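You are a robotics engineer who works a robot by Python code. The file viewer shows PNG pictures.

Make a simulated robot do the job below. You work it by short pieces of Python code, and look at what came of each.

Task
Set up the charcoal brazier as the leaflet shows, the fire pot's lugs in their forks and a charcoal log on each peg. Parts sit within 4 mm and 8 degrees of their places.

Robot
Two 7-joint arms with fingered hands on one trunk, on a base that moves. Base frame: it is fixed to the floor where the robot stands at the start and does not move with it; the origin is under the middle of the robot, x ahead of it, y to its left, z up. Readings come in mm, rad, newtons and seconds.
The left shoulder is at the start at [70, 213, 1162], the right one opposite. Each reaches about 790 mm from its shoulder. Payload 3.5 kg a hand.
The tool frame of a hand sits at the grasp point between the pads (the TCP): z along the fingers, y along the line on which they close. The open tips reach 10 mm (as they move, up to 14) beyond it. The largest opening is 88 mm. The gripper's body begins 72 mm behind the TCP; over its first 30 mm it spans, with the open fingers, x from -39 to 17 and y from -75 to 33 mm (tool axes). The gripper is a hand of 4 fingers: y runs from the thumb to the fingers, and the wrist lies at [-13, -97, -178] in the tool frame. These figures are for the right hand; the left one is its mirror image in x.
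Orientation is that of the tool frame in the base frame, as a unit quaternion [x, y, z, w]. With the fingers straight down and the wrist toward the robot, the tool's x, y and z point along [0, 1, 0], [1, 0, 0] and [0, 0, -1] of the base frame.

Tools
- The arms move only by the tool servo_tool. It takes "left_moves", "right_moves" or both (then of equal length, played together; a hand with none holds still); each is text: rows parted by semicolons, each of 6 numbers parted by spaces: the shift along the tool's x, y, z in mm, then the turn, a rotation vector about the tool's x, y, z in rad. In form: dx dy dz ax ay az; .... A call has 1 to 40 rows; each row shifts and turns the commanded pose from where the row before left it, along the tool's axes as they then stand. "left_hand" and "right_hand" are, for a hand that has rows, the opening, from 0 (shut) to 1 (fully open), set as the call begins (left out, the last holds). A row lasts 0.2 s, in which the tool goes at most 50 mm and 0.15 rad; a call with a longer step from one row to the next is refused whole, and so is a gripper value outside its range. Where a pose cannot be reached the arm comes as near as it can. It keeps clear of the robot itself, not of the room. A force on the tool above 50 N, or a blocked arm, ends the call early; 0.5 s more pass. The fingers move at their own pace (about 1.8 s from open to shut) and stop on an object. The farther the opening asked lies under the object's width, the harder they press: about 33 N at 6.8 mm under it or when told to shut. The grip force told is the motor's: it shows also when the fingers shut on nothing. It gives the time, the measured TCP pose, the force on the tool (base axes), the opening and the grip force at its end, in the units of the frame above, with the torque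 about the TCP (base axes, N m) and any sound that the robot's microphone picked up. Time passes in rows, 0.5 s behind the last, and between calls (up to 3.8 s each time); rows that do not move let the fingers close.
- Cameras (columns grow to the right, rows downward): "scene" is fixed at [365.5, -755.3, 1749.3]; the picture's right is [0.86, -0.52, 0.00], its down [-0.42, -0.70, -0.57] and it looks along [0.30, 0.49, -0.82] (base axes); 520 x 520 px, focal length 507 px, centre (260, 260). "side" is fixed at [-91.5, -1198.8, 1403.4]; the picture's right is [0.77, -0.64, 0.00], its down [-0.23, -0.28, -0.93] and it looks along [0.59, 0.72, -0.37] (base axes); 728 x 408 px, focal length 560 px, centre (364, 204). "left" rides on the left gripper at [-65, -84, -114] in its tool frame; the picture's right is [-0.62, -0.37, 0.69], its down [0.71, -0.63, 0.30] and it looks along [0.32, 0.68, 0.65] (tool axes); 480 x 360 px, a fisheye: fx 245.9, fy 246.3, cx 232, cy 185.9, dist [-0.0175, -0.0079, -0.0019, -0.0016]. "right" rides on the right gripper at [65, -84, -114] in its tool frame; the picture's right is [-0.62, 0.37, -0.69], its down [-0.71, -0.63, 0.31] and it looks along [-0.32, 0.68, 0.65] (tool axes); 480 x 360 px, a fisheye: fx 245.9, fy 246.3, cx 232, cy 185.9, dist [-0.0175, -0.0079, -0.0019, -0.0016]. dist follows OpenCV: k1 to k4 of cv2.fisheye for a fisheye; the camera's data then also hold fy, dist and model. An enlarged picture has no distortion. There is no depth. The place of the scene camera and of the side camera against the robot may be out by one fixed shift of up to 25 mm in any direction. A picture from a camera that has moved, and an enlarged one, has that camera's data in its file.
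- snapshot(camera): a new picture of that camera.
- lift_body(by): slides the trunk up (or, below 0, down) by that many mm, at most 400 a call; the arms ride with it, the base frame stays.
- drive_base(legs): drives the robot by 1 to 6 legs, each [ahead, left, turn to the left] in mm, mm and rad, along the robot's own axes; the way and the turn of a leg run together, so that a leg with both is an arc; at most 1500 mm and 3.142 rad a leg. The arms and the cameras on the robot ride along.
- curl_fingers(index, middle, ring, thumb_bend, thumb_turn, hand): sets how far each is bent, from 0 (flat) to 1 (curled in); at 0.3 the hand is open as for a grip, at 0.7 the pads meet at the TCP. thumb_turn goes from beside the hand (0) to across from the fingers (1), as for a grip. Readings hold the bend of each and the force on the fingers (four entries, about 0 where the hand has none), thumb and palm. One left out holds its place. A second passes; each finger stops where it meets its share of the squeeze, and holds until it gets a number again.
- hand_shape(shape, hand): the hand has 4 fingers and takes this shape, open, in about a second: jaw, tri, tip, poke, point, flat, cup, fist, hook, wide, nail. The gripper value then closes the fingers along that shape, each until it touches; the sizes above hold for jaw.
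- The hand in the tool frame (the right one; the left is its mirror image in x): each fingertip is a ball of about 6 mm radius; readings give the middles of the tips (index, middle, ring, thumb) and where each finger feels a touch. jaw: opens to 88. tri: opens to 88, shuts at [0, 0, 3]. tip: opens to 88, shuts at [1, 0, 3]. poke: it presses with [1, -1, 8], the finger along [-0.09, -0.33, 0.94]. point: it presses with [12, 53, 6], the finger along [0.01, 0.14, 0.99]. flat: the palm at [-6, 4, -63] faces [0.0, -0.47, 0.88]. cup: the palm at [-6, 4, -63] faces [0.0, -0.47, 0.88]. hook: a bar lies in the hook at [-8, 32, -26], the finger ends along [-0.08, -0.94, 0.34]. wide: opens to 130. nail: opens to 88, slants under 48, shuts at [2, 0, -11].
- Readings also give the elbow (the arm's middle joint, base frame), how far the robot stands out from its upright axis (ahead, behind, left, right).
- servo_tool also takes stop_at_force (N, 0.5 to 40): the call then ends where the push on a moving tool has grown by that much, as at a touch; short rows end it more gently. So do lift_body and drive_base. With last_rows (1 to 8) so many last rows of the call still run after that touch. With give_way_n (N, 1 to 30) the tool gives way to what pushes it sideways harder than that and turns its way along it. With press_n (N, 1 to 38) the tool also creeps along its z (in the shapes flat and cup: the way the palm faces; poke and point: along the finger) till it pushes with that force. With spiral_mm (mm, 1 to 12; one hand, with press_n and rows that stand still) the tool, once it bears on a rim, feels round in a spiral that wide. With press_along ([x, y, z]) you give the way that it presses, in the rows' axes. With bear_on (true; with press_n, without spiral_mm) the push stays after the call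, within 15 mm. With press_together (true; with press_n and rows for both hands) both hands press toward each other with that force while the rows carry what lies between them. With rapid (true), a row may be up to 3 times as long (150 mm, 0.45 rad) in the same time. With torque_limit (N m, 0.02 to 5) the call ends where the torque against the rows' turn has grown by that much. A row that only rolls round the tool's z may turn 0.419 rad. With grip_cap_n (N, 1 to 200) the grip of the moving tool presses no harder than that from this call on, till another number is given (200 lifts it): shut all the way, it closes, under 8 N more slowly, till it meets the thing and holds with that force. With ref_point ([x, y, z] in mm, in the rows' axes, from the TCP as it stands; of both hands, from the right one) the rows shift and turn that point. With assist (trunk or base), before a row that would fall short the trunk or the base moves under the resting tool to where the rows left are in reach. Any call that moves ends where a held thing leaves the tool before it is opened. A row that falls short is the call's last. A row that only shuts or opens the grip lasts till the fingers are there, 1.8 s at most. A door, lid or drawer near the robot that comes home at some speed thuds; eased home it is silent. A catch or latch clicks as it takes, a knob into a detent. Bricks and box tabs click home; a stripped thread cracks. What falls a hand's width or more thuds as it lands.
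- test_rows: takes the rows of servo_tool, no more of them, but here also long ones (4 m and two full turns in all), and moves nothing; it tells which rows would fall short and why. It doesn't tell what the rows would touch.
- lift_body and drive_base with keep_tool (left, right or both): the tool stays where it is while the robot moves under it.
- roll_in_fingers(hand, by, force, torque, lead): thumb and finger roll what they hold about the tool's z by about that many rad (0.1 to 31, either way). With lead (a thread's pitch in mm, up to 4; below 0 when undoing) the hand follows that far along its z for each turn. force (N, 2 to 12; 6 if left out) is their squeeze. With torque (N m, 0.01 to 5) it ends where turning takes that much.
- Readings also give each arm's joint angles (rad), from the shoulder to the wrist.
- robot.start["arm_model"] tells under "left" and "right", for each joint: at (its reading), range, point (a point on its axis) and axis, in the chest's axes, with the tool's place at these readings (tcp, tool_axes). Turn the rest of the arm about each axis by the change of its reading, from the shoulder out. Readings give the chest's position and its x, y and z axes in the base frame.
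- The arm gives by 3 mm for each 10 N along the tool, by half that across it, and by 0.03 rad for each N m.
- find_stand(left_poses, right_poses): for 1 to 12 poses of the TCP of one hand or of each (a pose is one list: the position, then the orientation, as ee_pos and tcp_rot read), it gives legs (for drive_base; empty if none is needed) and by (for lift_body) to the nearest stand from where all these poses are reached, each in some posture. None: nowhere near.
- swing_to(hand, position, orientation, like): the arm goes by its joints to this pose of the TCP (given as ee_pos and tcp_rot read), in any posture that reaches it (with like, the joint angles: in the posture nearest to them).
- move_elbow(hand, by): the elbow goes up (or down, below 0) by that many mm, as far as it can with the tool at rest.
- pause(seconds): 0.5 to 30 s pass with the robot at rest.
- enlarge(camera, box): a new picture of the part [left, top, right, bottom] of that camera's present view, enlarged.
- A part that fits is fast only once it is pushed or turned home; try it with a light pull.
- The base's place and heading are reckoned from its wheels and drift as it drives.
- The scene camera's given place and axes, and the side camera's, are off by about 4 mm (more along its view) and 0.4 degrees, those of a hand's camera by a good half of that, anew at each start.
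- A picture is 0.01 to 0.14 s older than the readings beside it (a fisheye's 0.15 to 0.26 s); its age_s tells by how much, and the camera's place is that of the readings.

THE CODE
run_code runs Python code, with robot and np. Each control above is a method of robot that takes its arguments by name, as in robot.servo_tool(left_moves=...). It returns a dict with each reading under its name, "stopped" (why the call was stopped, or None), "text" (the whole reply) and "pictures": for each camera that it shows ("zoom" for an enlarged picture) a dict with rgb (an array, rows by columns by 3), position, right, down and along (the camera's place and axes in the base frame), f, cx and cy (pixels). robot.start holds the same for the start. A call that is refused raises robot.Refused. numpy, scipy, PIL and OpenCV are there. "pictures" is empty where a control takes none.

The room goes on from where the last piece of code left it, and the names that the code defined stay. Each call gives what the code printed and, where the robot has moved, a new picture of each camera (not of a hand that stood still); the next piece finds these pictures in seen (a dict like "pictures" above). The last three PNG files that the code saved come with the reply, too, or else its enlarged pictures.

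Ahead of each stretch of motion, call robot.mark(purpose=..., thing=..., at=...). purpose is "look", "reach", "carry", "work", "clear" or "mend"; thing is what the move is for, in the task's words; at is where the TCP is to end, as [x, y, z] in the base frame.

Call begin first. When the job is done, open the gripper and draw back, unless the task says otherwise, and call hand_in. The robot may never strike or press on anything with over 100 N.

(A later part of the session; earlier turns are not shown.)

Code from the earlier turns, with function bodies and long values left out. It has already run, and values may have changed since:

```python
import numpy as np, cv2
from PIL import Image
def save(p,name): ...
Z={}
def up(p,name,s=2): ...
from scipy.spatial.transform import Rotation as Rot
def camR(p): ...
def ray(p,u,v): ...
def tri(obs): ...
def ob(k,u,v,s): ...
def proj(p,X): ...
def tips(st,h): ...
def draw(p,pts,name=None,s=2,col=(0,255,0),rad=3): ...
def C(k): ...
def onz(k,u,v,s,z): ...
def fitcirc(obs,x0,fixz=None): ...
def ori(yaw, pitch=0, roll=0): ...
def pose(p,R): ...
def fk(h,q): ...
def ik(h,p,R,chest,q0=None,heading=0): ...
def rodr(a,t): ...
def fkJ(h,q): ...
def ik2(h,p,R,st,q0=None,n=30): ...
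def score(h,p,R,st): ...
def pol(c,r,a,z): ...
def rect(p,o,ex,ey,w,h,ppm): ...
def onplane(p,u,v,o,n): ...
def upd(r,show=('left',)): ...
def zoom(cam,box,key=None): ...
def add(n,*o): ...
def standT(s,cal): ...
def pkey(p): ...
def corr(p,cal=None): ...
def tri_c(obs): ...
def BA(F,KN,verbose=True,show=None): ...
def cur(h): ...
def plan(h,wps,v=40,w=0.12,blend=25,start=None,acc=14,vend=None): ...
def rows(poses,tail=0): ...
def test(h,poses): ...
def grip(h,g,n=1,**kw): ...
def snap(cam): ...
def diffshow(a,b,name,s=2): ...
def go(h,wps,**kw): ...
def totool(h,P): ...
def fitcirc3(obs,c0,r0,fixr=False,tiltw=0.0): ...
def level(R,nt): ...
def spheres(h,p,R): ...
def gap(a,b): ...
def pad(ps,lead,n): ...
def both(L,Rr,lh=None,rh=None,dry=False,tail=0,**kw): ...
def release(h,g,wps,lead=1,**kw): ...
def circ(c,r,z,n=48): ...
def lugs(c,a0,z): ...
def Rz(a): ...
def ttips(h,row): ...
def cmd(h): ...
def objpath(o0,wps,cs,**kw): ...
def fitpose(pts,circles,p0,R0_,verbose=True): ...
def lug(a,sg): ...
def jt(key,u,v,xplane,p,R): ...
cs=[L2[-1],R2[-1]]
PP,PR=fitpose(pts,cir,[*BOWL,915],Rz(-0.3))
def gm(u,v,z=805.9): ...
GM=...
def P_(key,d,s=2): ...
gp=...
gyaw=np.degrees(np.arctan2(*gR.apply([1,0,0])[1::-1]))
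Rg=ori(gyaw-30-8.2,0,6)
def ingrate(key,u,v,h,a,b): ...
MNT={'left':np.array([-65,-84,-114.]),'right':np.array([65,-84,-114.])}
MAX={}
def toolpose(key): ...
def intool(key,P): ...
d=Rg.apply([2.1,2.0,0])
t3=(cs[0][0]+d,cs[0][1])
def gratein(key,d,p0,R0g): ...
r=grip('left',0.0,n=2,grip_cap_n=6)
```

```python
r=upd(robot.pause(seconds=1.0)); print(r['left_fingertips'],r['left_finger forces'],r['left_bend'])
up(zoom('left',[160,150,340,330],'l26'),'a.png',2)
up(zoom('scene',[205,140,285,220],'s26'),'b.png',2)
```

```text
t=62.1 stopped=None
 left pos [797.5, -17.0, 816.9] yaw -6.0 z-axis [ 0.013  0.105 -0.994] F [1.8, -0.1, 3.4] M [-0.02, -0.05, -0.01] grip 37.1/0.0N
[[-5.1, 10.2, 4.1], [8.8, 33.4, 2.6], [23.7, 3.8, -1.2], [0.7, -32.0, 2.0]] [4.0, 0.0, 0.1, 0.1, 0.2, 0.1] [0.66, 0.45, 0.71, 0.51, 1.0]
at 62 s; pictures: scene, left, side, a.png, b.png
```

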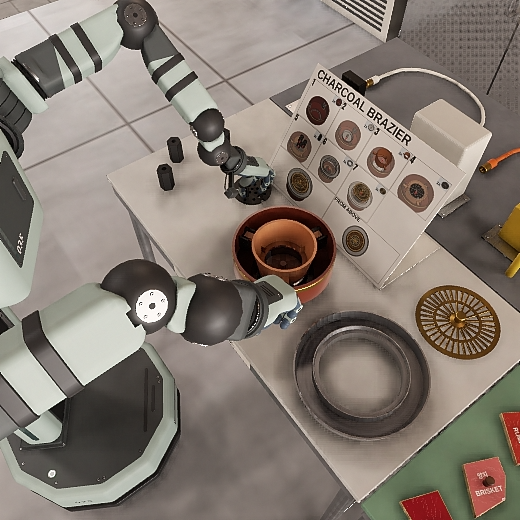

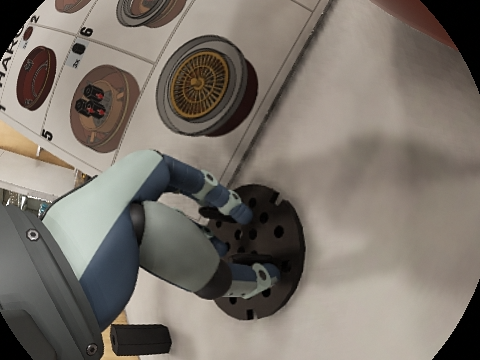

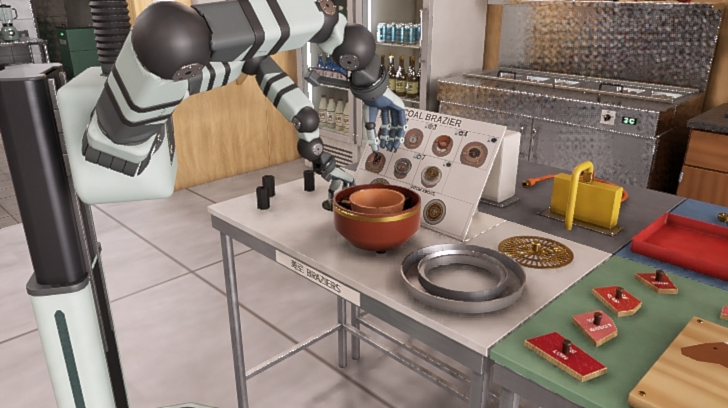

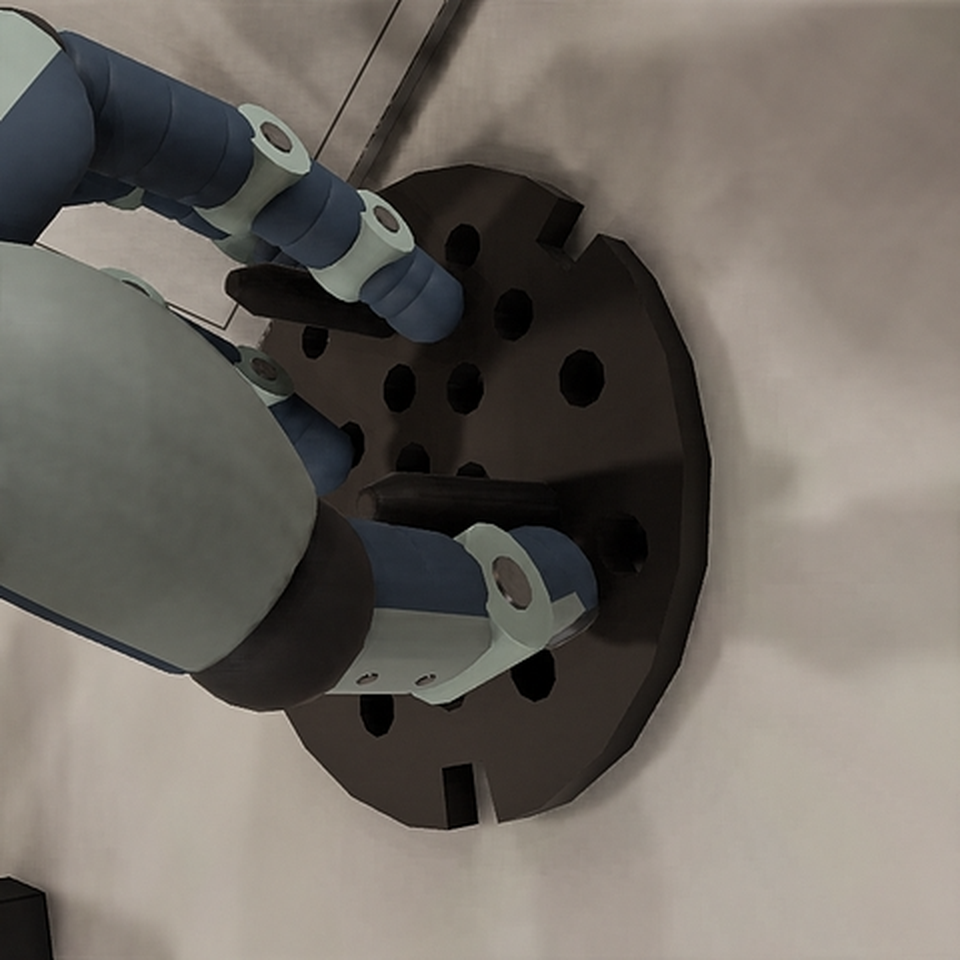

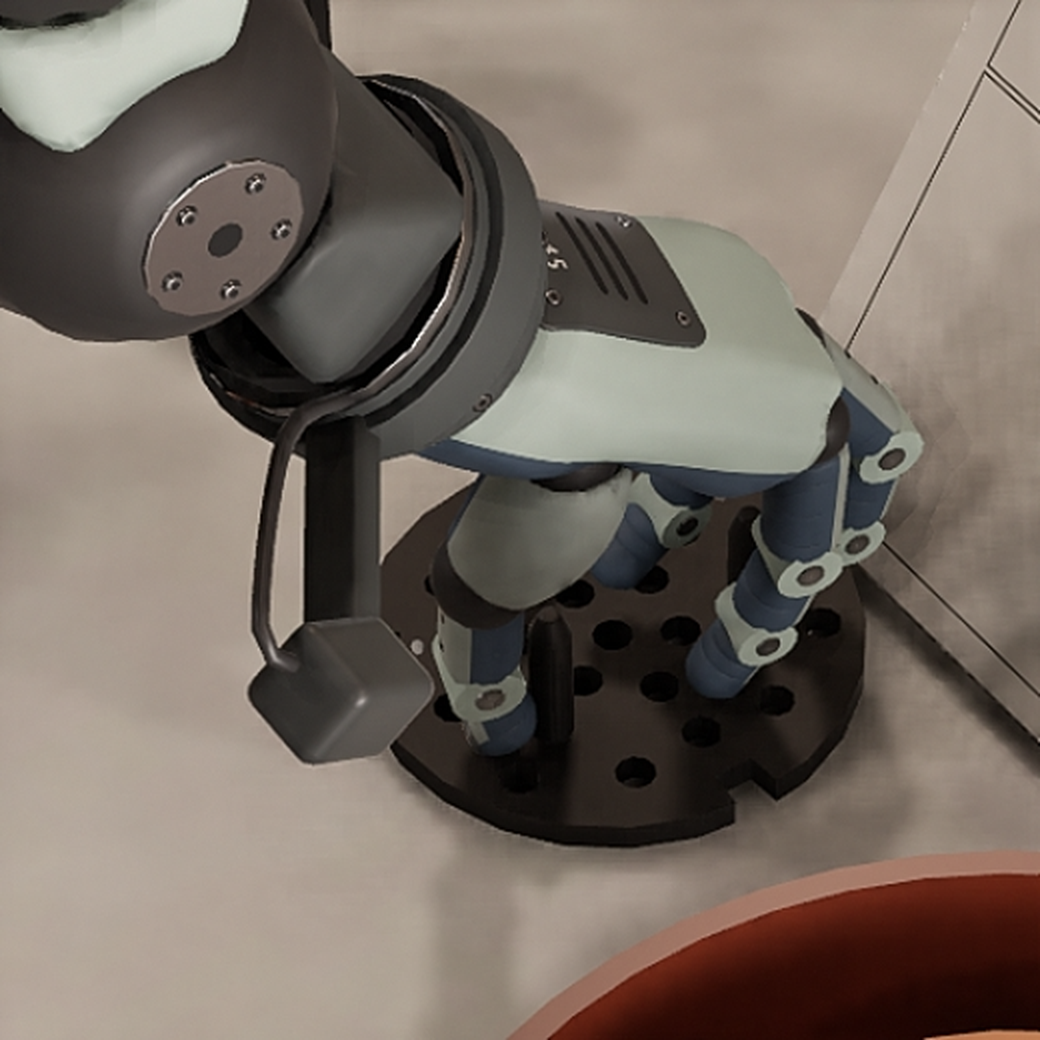

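```python
r=upd(robot.curl_fingers(middle=0.6,thumb_bend=0.62,hand='left')); print(r['left_fingertips'],r['left_finger forces'],r['left_bend'])
print([l for l in r['text'].split('\n') if not l.startswith(('right','left_','chest','clock','trunk','robot','stands'))])
up(zoom('left',[160,150,340,330],'l27'),'a.png',2)
```

```text
t=63.0 stopped=None
 left pos [796.4, -16.0, 817.0] yaw -6.1 z-axis [ 0.013  0.103 -0.995] F [-1.5, 0.4, 5.1] M [0.01, -0.02, 0.01] grip 19.4/4.7N
[[-4.8, 5.4, 3.8], [11.1, 33.1, 4.1], [23.7, 3.8, -1.2], [0.4, -28.7, 4.6]] [2.7, 1.9, 0.1, 0.0, 4.6, 0.0] [0.69, 0.45, 0.71, 0.55, 1.0]
[]
at 63 s; pictures: scene, left, side, a.png
```

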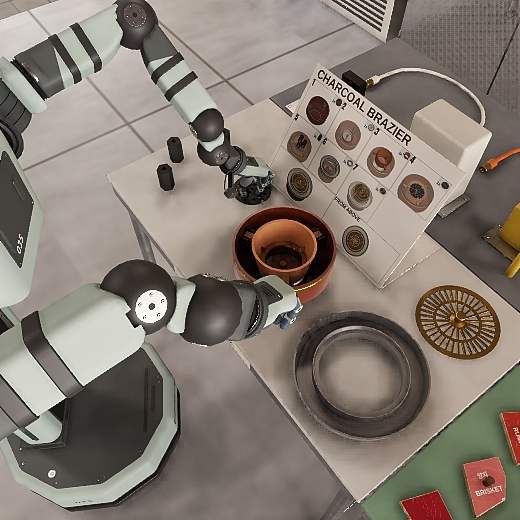

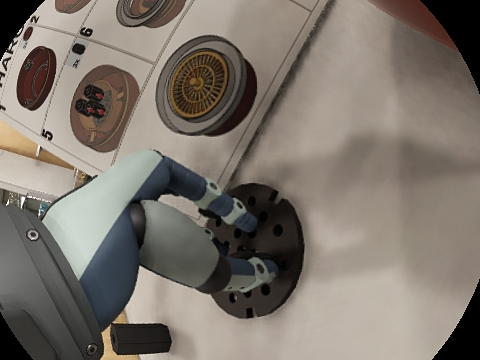

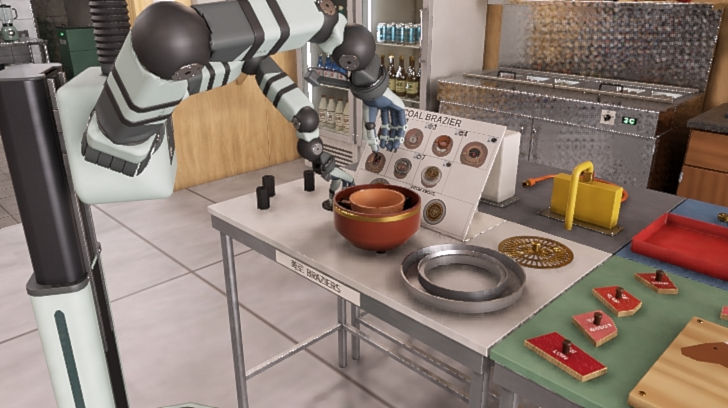

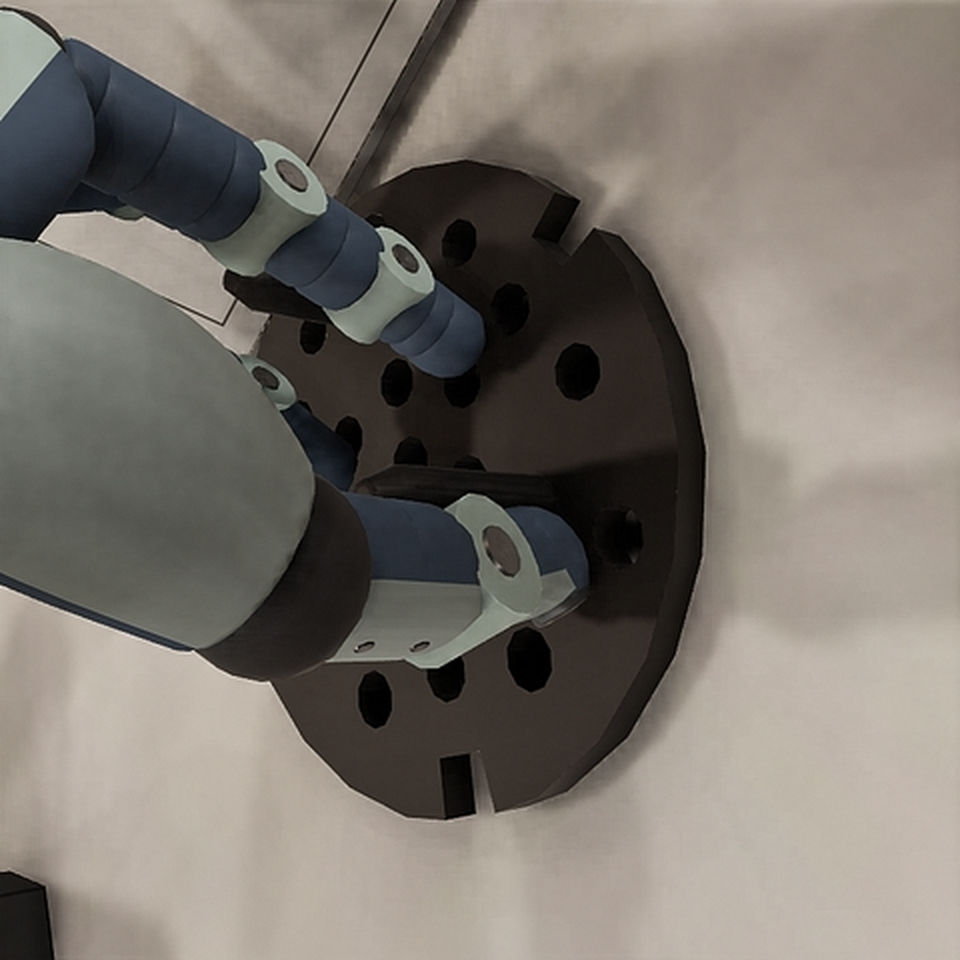

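```python
up(zoom('scene',[205,140,285,220],'s27'),'b.png',2)
def side_by(keys,box,name,s=3,gam=0.6):
    ims=[(255*(Z[k]['rgb'][box[1]:box[3],box[0]:box[2]]/255.)**gam).astype(np.uint8) for k in keys]
    im=Image.fromarray(np.hstack(ims)); im.resize((im.width*s,im.height*s),Image.LANCZOS).save(name)
side_by(['s24','s26','s27'],[330,190,480,360],'a.png')
pr=corr(zoom('right',[72,5,135,65],'r27')); up(pr,'c.png',2)
```

```text
at 63 s; pictures: b.png, a.png, c.png
```

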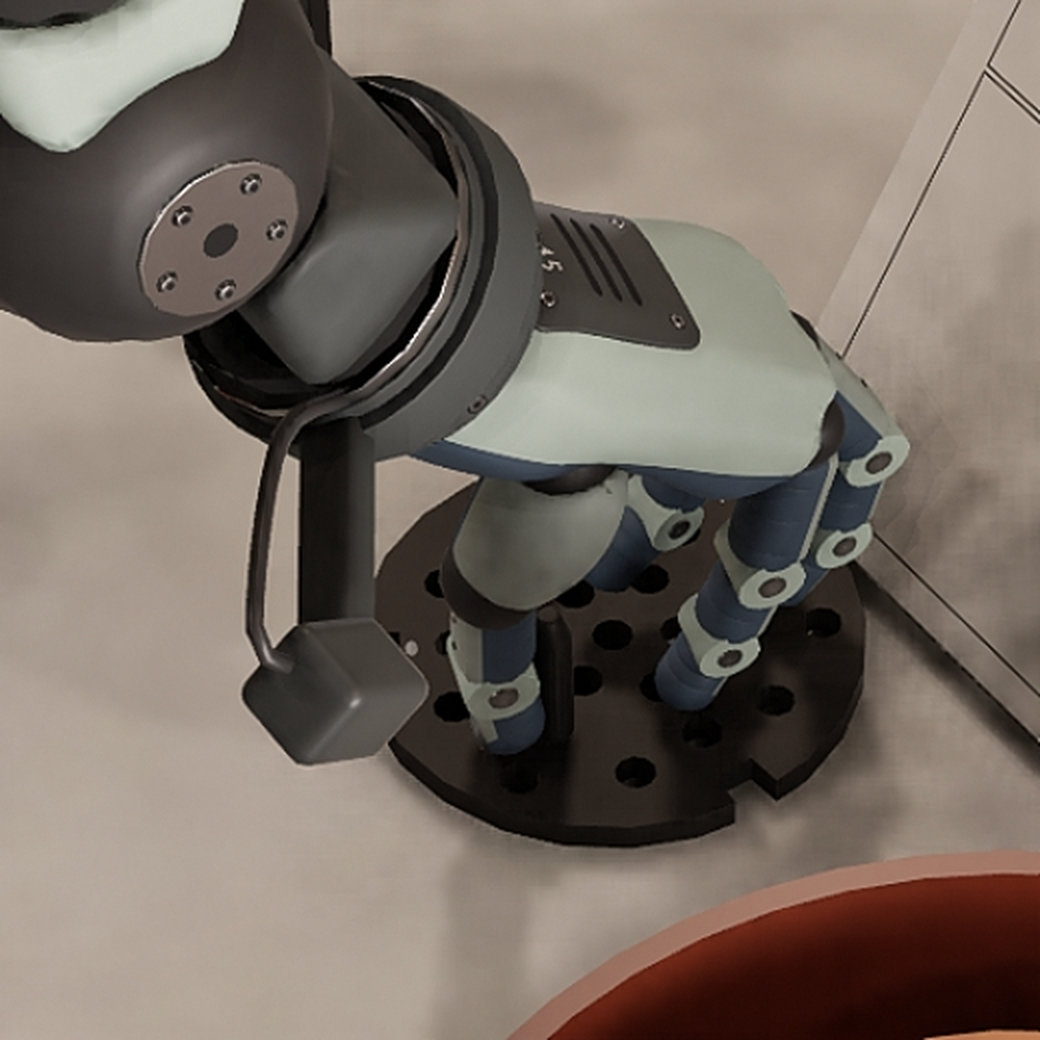

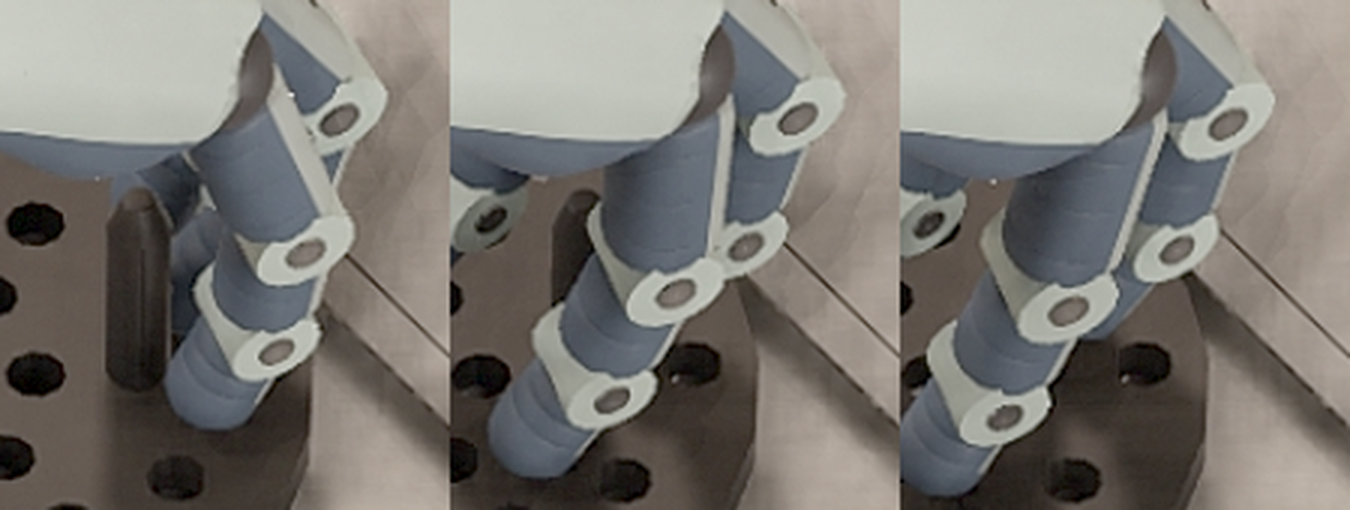

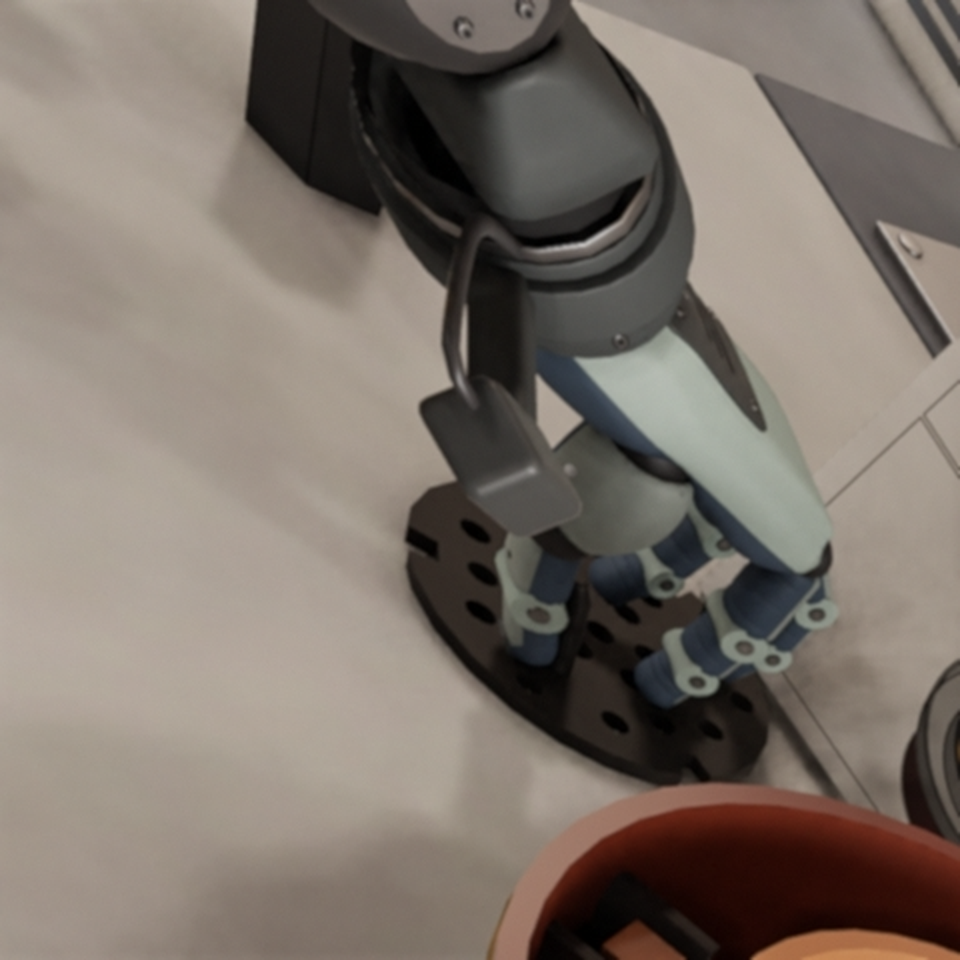

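```python
robot.mark(purpose='carry',thing='grate',at=[float(PP[0]-8),float(PP[1]-13),876.0])
t4=(cs[0][0]+[-3,0,14],cs[0][1])
r=go('left',[t4],start=cs[0],v=6,acc=4,tail=2); cs[0]=t4
print(r['left_fingertips'],r['left_finger forces'],r['left_bend'])
up(zoom('left',[160,150,340,330],'l28'),'a.png',2)
up(zoom('scene',[205,140,285,220],'s28'),'b.png',2)
```

```text
t=64.9 stopped=stopped in row 7 (left hand): the held thing left the tool; the commanded pose is now the measured one
 left pos [794.3, -16.5, 829.7] yaw -6.1 z-axis [ 0.013  0.105 -0.994] F [-0.4, 0.2, 0.0] M [-0.03, -0.01, -0.02] grip 8.5/0.2N
  rows 5 err [-0.6 -1.1 -0.5] [ 0.05 -0.1  -0.1 ]
  > left joints allow a turn about the tool's z of: [3.142, -1.571]
  > stopped in row 7 (left hand): the held thing left the tool; the commanded pose is now the measured one
  vs chain [ 0.9 -0.5 -1.3] [ 0.16 -0.01  0.  ]
[[-5.6, 6.0, 3.7], [11.1, 28.8, 4.8], [23.7, 3.8, -1.2], [2.0, -16.5, 3.1]] [0.0, 0.2, 0.1, 0.0, 0.1, 0.0] [0.68, 0.5, 0.71, 0.63, 1.0]
at 65 s; pictures: scene, left, side, a.png, b.png
```

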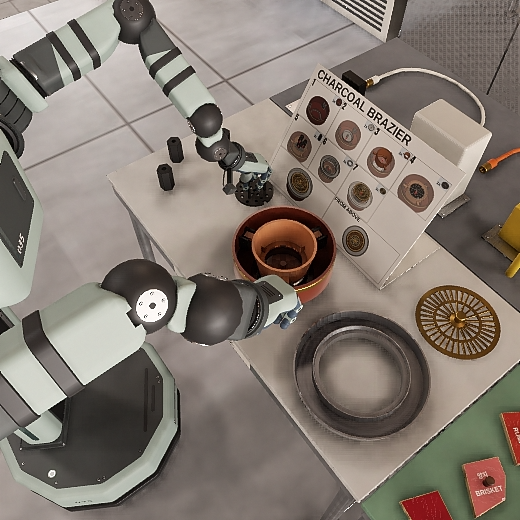

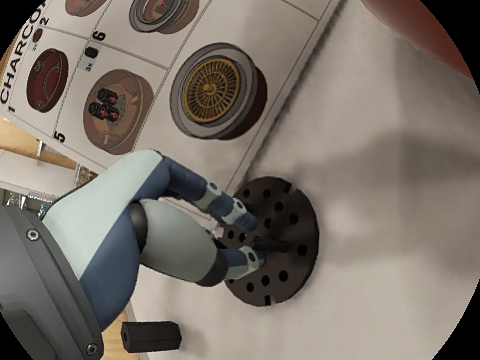

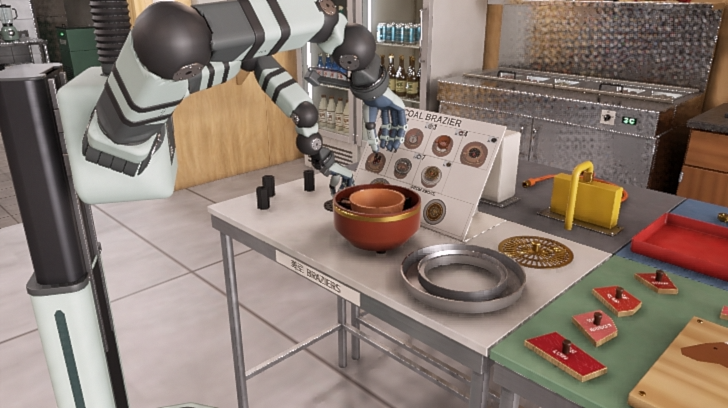

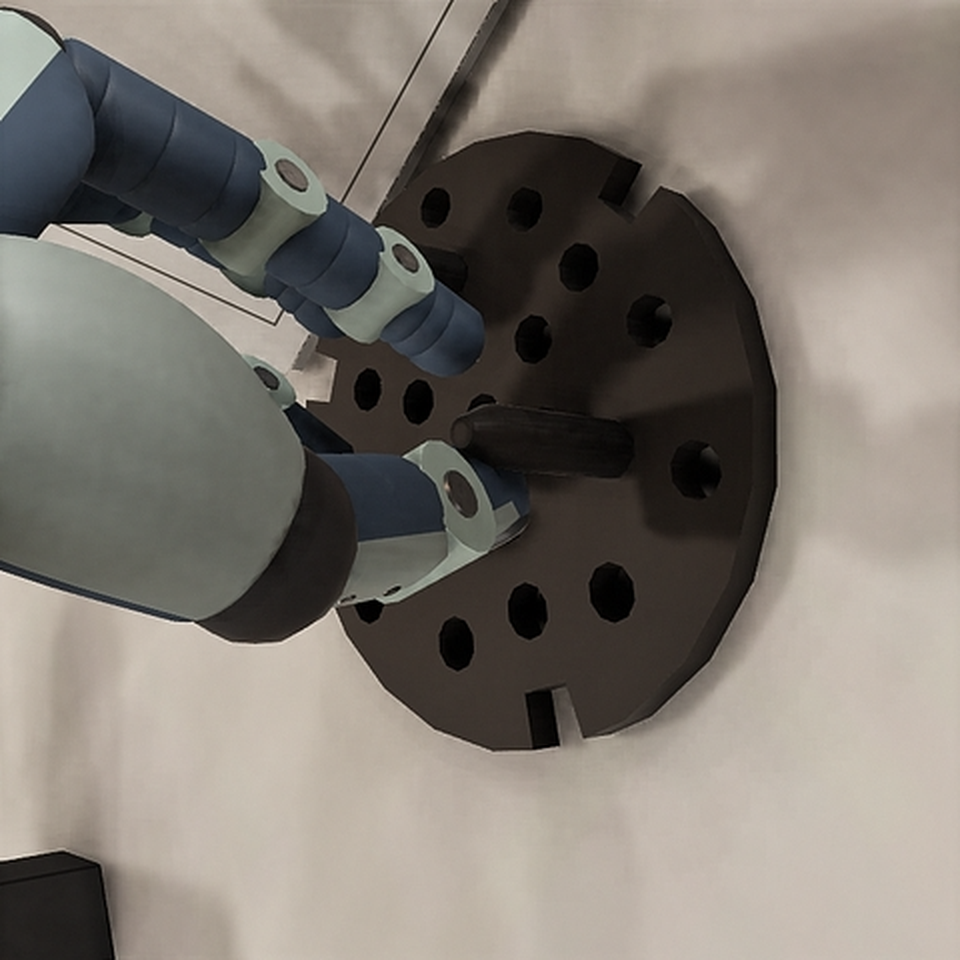

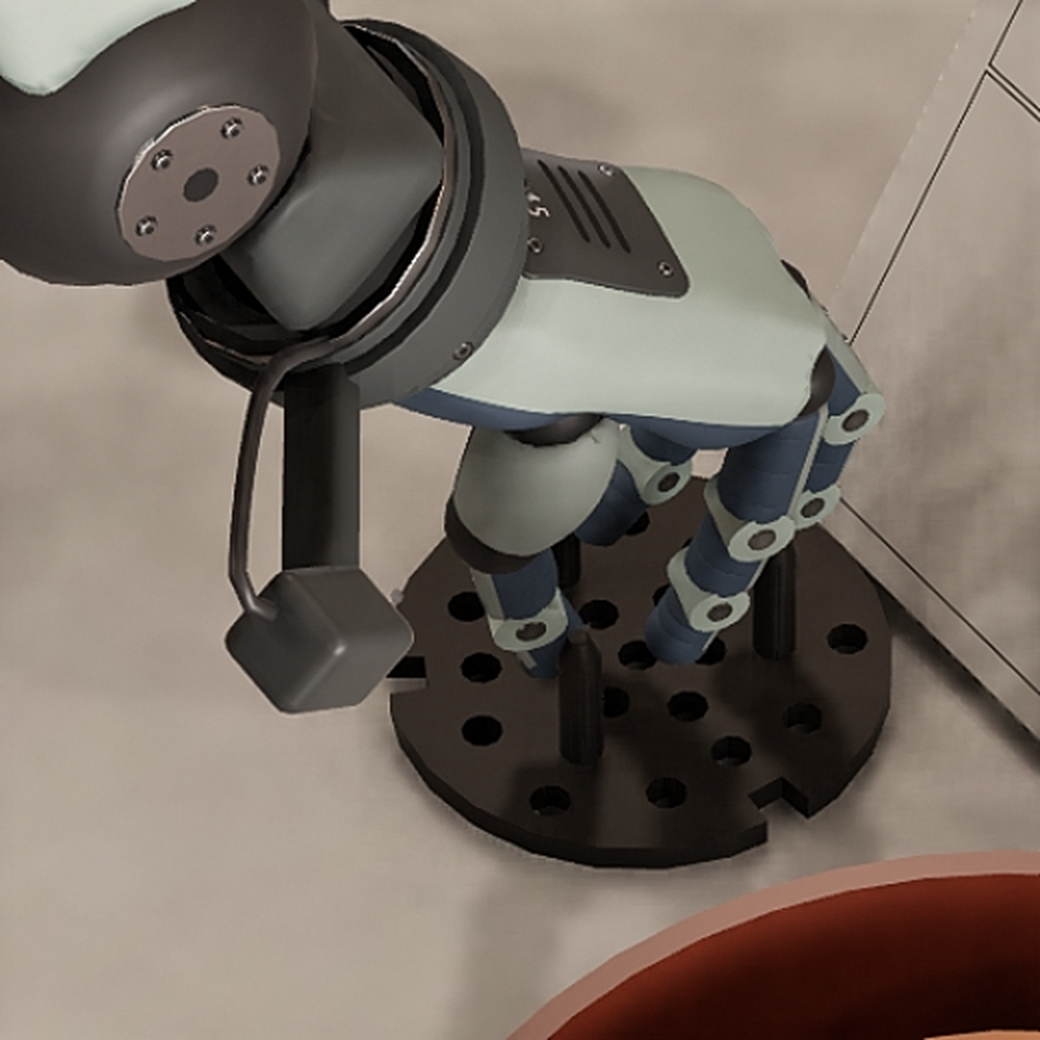

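```python
gs=onz('s28',637,655,2,806.0); print(gs)
gp,gR=fitpose(P_('s28',{'c':(637,655),'h3':(482,731),'h4':(550,800),'h5':(666,792),'h6':(802,718),'h7':(847,638),'n2':(481,668),'n3':(731,750),'i4':(687,706),'h2':(467,606),'p2':(579,636)})+
  P_('l28',{'h3':(612,591),'h4':(695,468),'h5':(649,320),'h6':(524,209),'h7':(435,207),'n2':(527,610),'h2':(456,643),'n3':(578,267),'i4':(532,338),'i1':(418,401),'n1':(367,388),'p2':(461,431)}),[],gs,Rz(34))
gyaw=np.degrees(np.arctan2(*gR.apply([1,0,0])[1::-1])); gp[2]=806.0; print(gyaw,[intool('l28',gp+Rz(gyaw).apply(GM[n]*[1,1,0.7])).round(1) for n in('p1','p2','p3')])
Rg=ori(gyaw-30,0,0)
chord=gp+Rz(gyaw).apply((GM['p2']+GM['p3'])/2*[1,1,0]); gG=chord+[0,0,17.5+3]
robot.mark(purpose='mend',thing='grate',at=gG.tolist())
c0=cmd('left')
t5=(np.array([gG[0]-2,gG[1],858]),Rg)
r=go('left',[(c0[0]+[0,0,22],None),t5],start=c0,v=14,acc=10,blend=8); cs[0]=t5
if r['stopped'] is None:
    r=upd(robot.hand_shape(shape='tip',hand='left')); print(r['left_fingertips'],r['left_bend'])
up(zoom('scene',[205,125,295,215],'s29'),'b.png',2)
up(zoom('left',[140,130,380,330],'l29'),'a.png',2)
up(zoom('side',[290,135,370,215],'d29'),'c.png',1.5)
```

```text
[798.6564764   -6.57697687 806.        ]
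pose [798.9  -6.5 805. ] rot vs nominal (deg) [-0.4  0.2  0.5] res [ 0.2  0.5 -0.2  0.2 -0.   0.3  0.   0.3 -0.   0.4 -0.2  0.5 -0.1  0.3 -0.   0.6  0.1  0.4 -0.1  0.6 -0.1  0.7 -0.6  0.1 -0.6  0.1 -0.6 -0.1 -0.3 -0.2 -0.3
  0.1 -0.4  0.1 -0.2  0.1 -0.4 -0.2 -0.3 -0.  -0.3 -0.1 -0.1  0.2 -0.3  0.1]
34.502384252568554 [array([35.1, -0.8,  6.4]), array([ -7.2, -15.7,   1.8]), array([ 1.2, 28.6,  2.8])]
  meas-cmd left [ 0.2 -0.4 -0.6] [ 0.09 -0.04  0.02] 1.0s
t=66.3 stopped=None
 left pos [797.3, -19.0, 858.3] yaw 4.5 z-axis [ 0.003  0.    -1.   ] F [0.0, -0.1, -0.6] M [0.02, -0.02, 0.0] grip 8.6/0.1N
  rows 5 err [-0.6  0.4  0.3] [ 0.01 -0.16 -0.04]
  > left joints allow a turn about the tool's z of: [4.538, -1.571]
  vs chain [-0.8  0.8  0.9] [-0.08 -0.13 -0.07]
t=67.2 stopped=None
 left pos [797.3, -19.0, 858.4] yaw 4.3 z-axis [ 0.003  0.    -1.   ] F [-0.2, -0.7, -0.7] M [0.03, 0.02, 0.01] grip 79.3/0.0N
[[-0.6, 45.9, 3.1], [8.5, -3.0, -37.2], [21.3, -5.4, -45.3], [0.2, -48.9, 2.6]] [0.33, 0.91, 0.94, 0.34, 0.98]
at 67 s; pictures: scene, left, side, b.png, a.png, c.png
```

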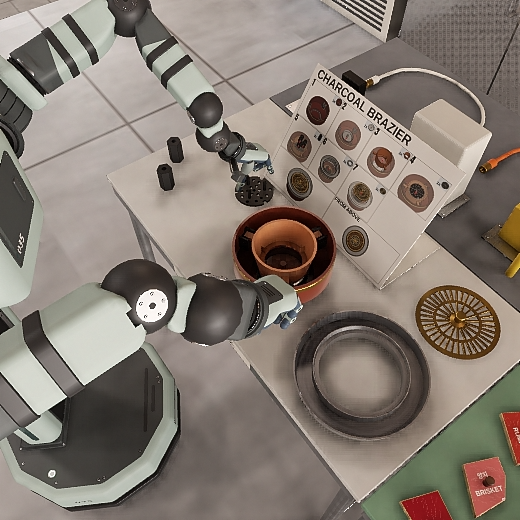

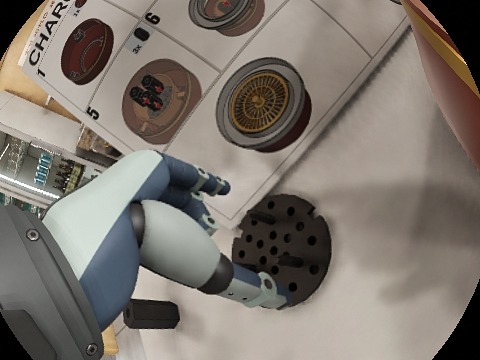

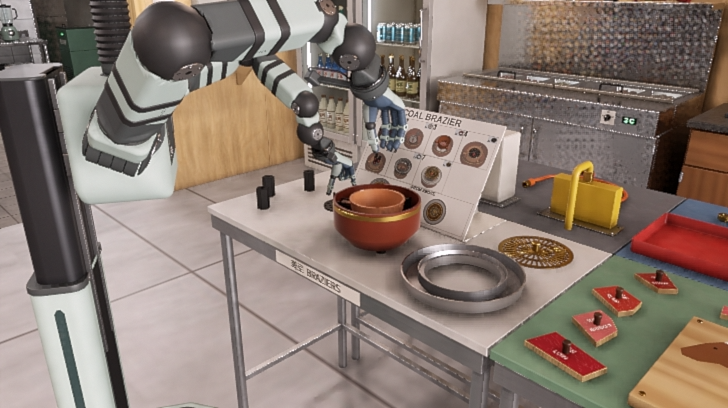

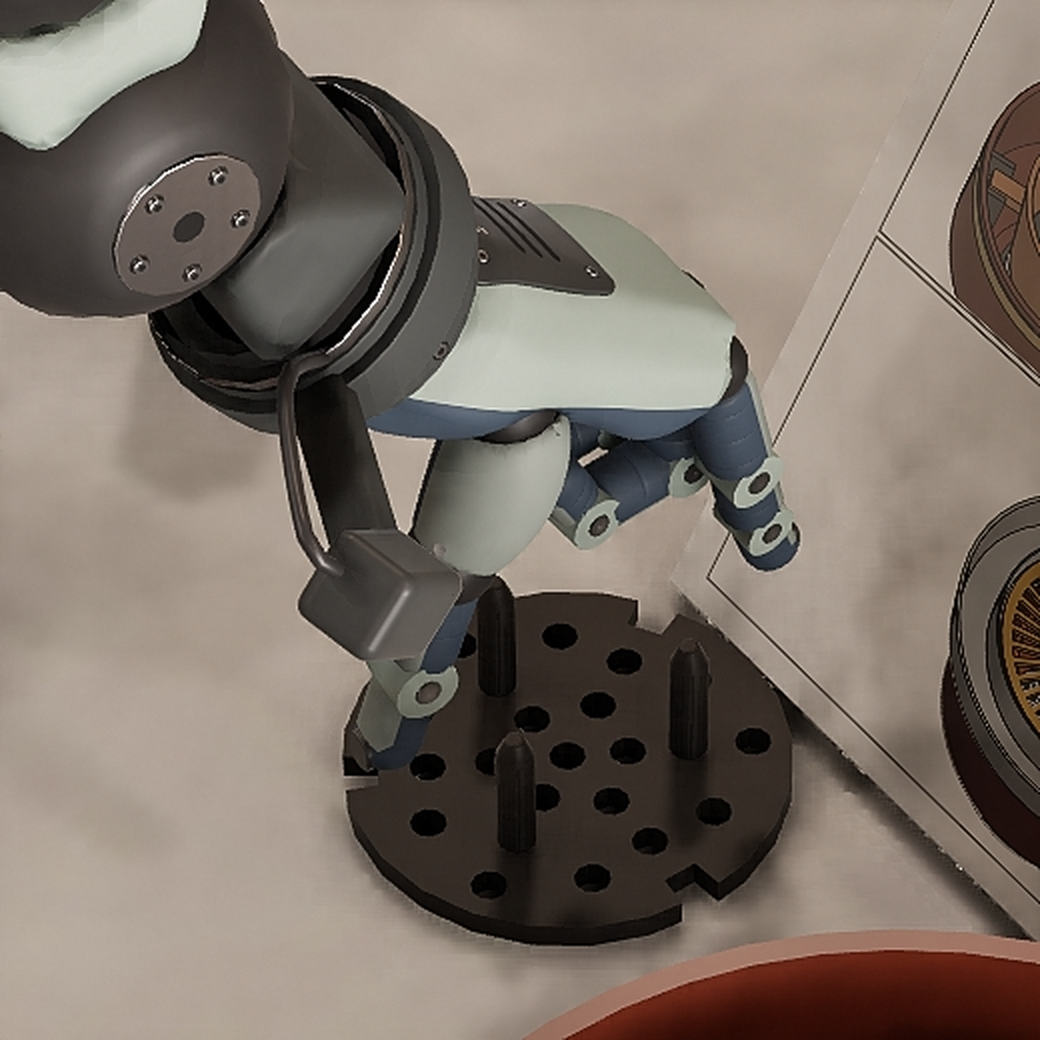

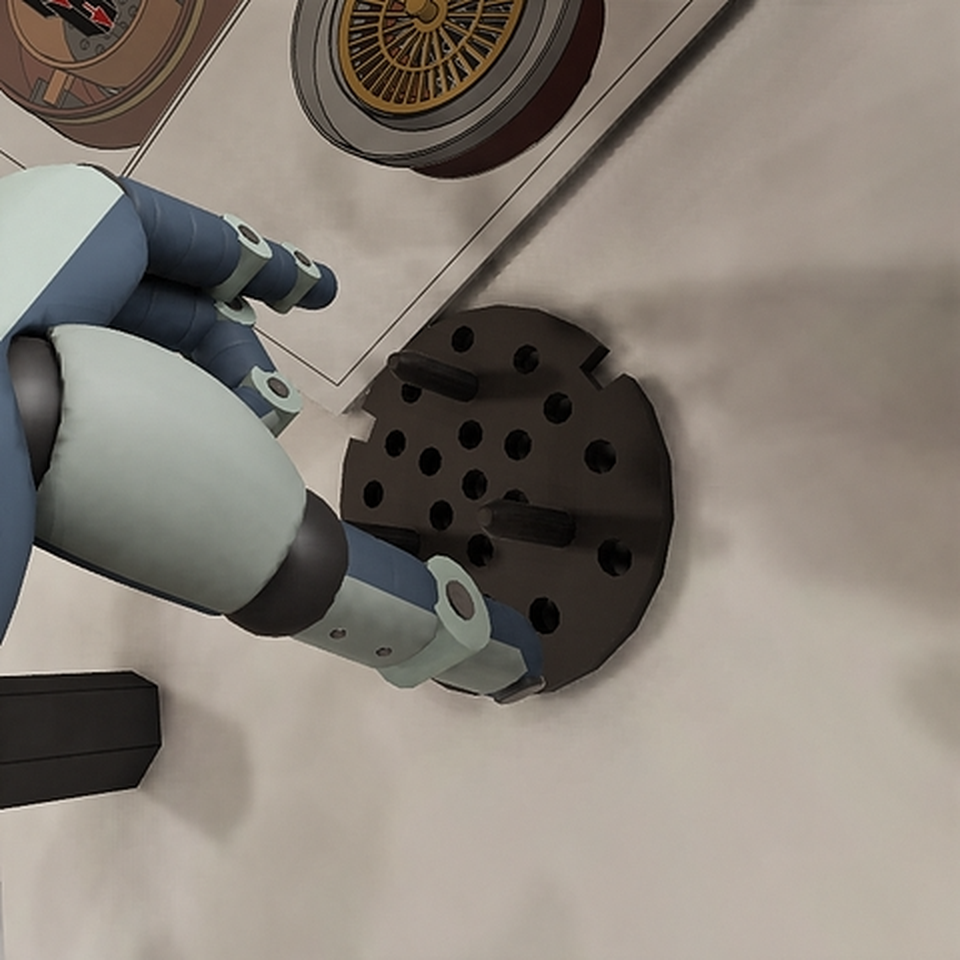

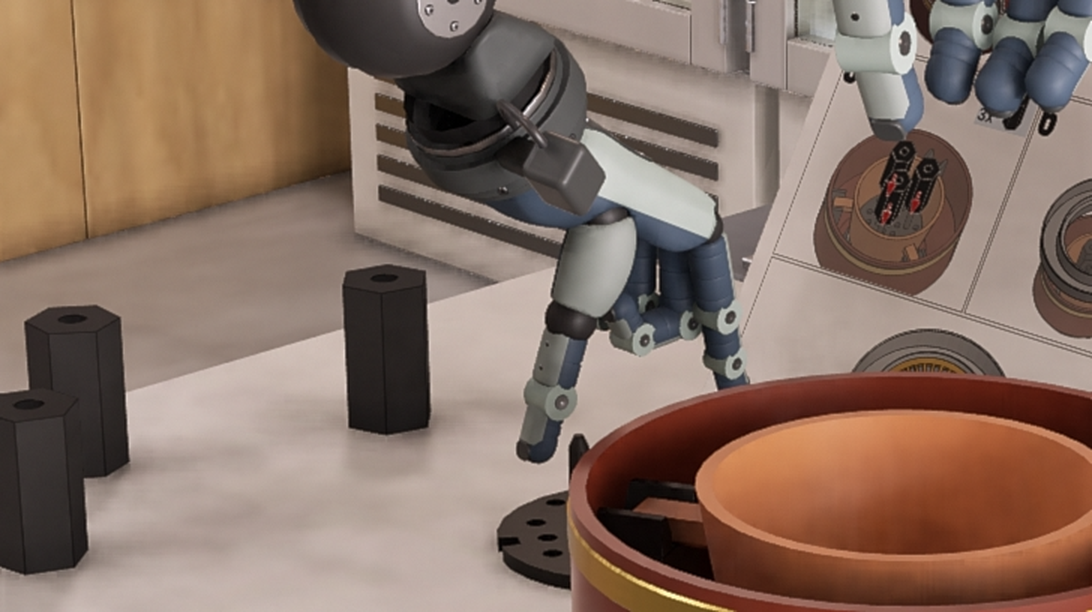

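```python
def gratein(key,d,p0,R0g,hh=17.5,extra=[]):
    a,b=fitpose(P_(key,d)+extra,[],p0,R0g,verbose=False); p,R=toolpose(key)
    pg=[intool(key,a+b.apply(GM[n]*[1,1,hh/30.5])) for n in ('p2','p3')]
    print(' world',a.round(1),'pegs in tool',[x.round(1) for x in pg],'centre',intool(key,a).round(1))
    n=b.apply([0,0,1]); print(' tilt (deg, toward x,y)',np.degrees(np.arcsin(n[:2])).round(1),'yaw %.1f'%np.degrees(np.arctan2(*b.apply([1,0,0])[1::-1])), 'tool-cmd',(p-cs[0][0]).round(1))
    return a,b,R.inv().apply(a-p),R.inv()*b,pg
a,b,tp,tR,pg=gratein('l29',{'h3':(544,615),'h4':(614,557),'h5':(600,456),'h6':(526,359),'h7':(462,339),'n3':(557,408),'i4':(517,444),'i5':(470,434),'i1':(430,461),'n1':(395,443),'c':(475,484),'i2':(441,515),'h1':(373,494),'p2':(484,517),'p3':(392,362)},gp,Rz(gyaw))
m=(pg[0]+pg[1])/2; ch=pg[1]-pg[0]; dy=np.degrees(np.arctan2(ch[0],ch[1])); print(m,dy)
Rg=Rz(dy+0.3)*cs[0][1]
tg=cs[0][0]+cs[0][1].apply(m)-Rg.apply([-0.6,-0.8,3]); print(tg,gG)
ps=plan('left',[([tg[0],tg[1],850],Rg),(tg,Rg)],start=cs[0],v=10,acc=6,blend=6)
r=upd(robot.servo_tool(left_moves=rows(ps),left_hand=0.7)); cs[0]=ps[-1]; print(r['left_fingertips'],r['left_finger forces'])
up(zoom('left',[160,150,340,330],'l30'),'a.png',2)
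up(zoom('scene',[210,145,290,225],'s30'),'b.png',2)
```

```text
world [799.5  -7.5 806.7] pegs in tool [array([ -0.5, -20.2,  35.5]), array([-0.4, 24.8, 35.4])] centre [12.3  2.3 53.1]
 tilt (deg, toward x,y) [-0.3  0.5] yaw 34.6 tool-cmd [ 0.1 -0.6  1.8]
[-0.47088277  2.26669126 35.45723606] 0.16128282374934227
[800.98821501 -19.06821009 825.54276394] [799.94646862 -19.44368608 826.5       ]
t=69.0 stopped=None
 left pos [801.1, -19.8, 826.8] yaw 4.9 z-axis [ 0.001  0.001 -1.   ] F [0.3, 0.7, 0.2] M [-0.03, 0.04, 0.01] grip 70.2/0.0N
[[-0.6, 39.5, 4.7], [7.5, -3.1, -38.8], [20.5, -5.7, -46.2], [0.3, -36.9, 2.2]] [0.1, 0.0, 0.1, 0.0, 0.1, 0.0]
at 70 s; pictures: scene, left, side, a.png, b.png
```

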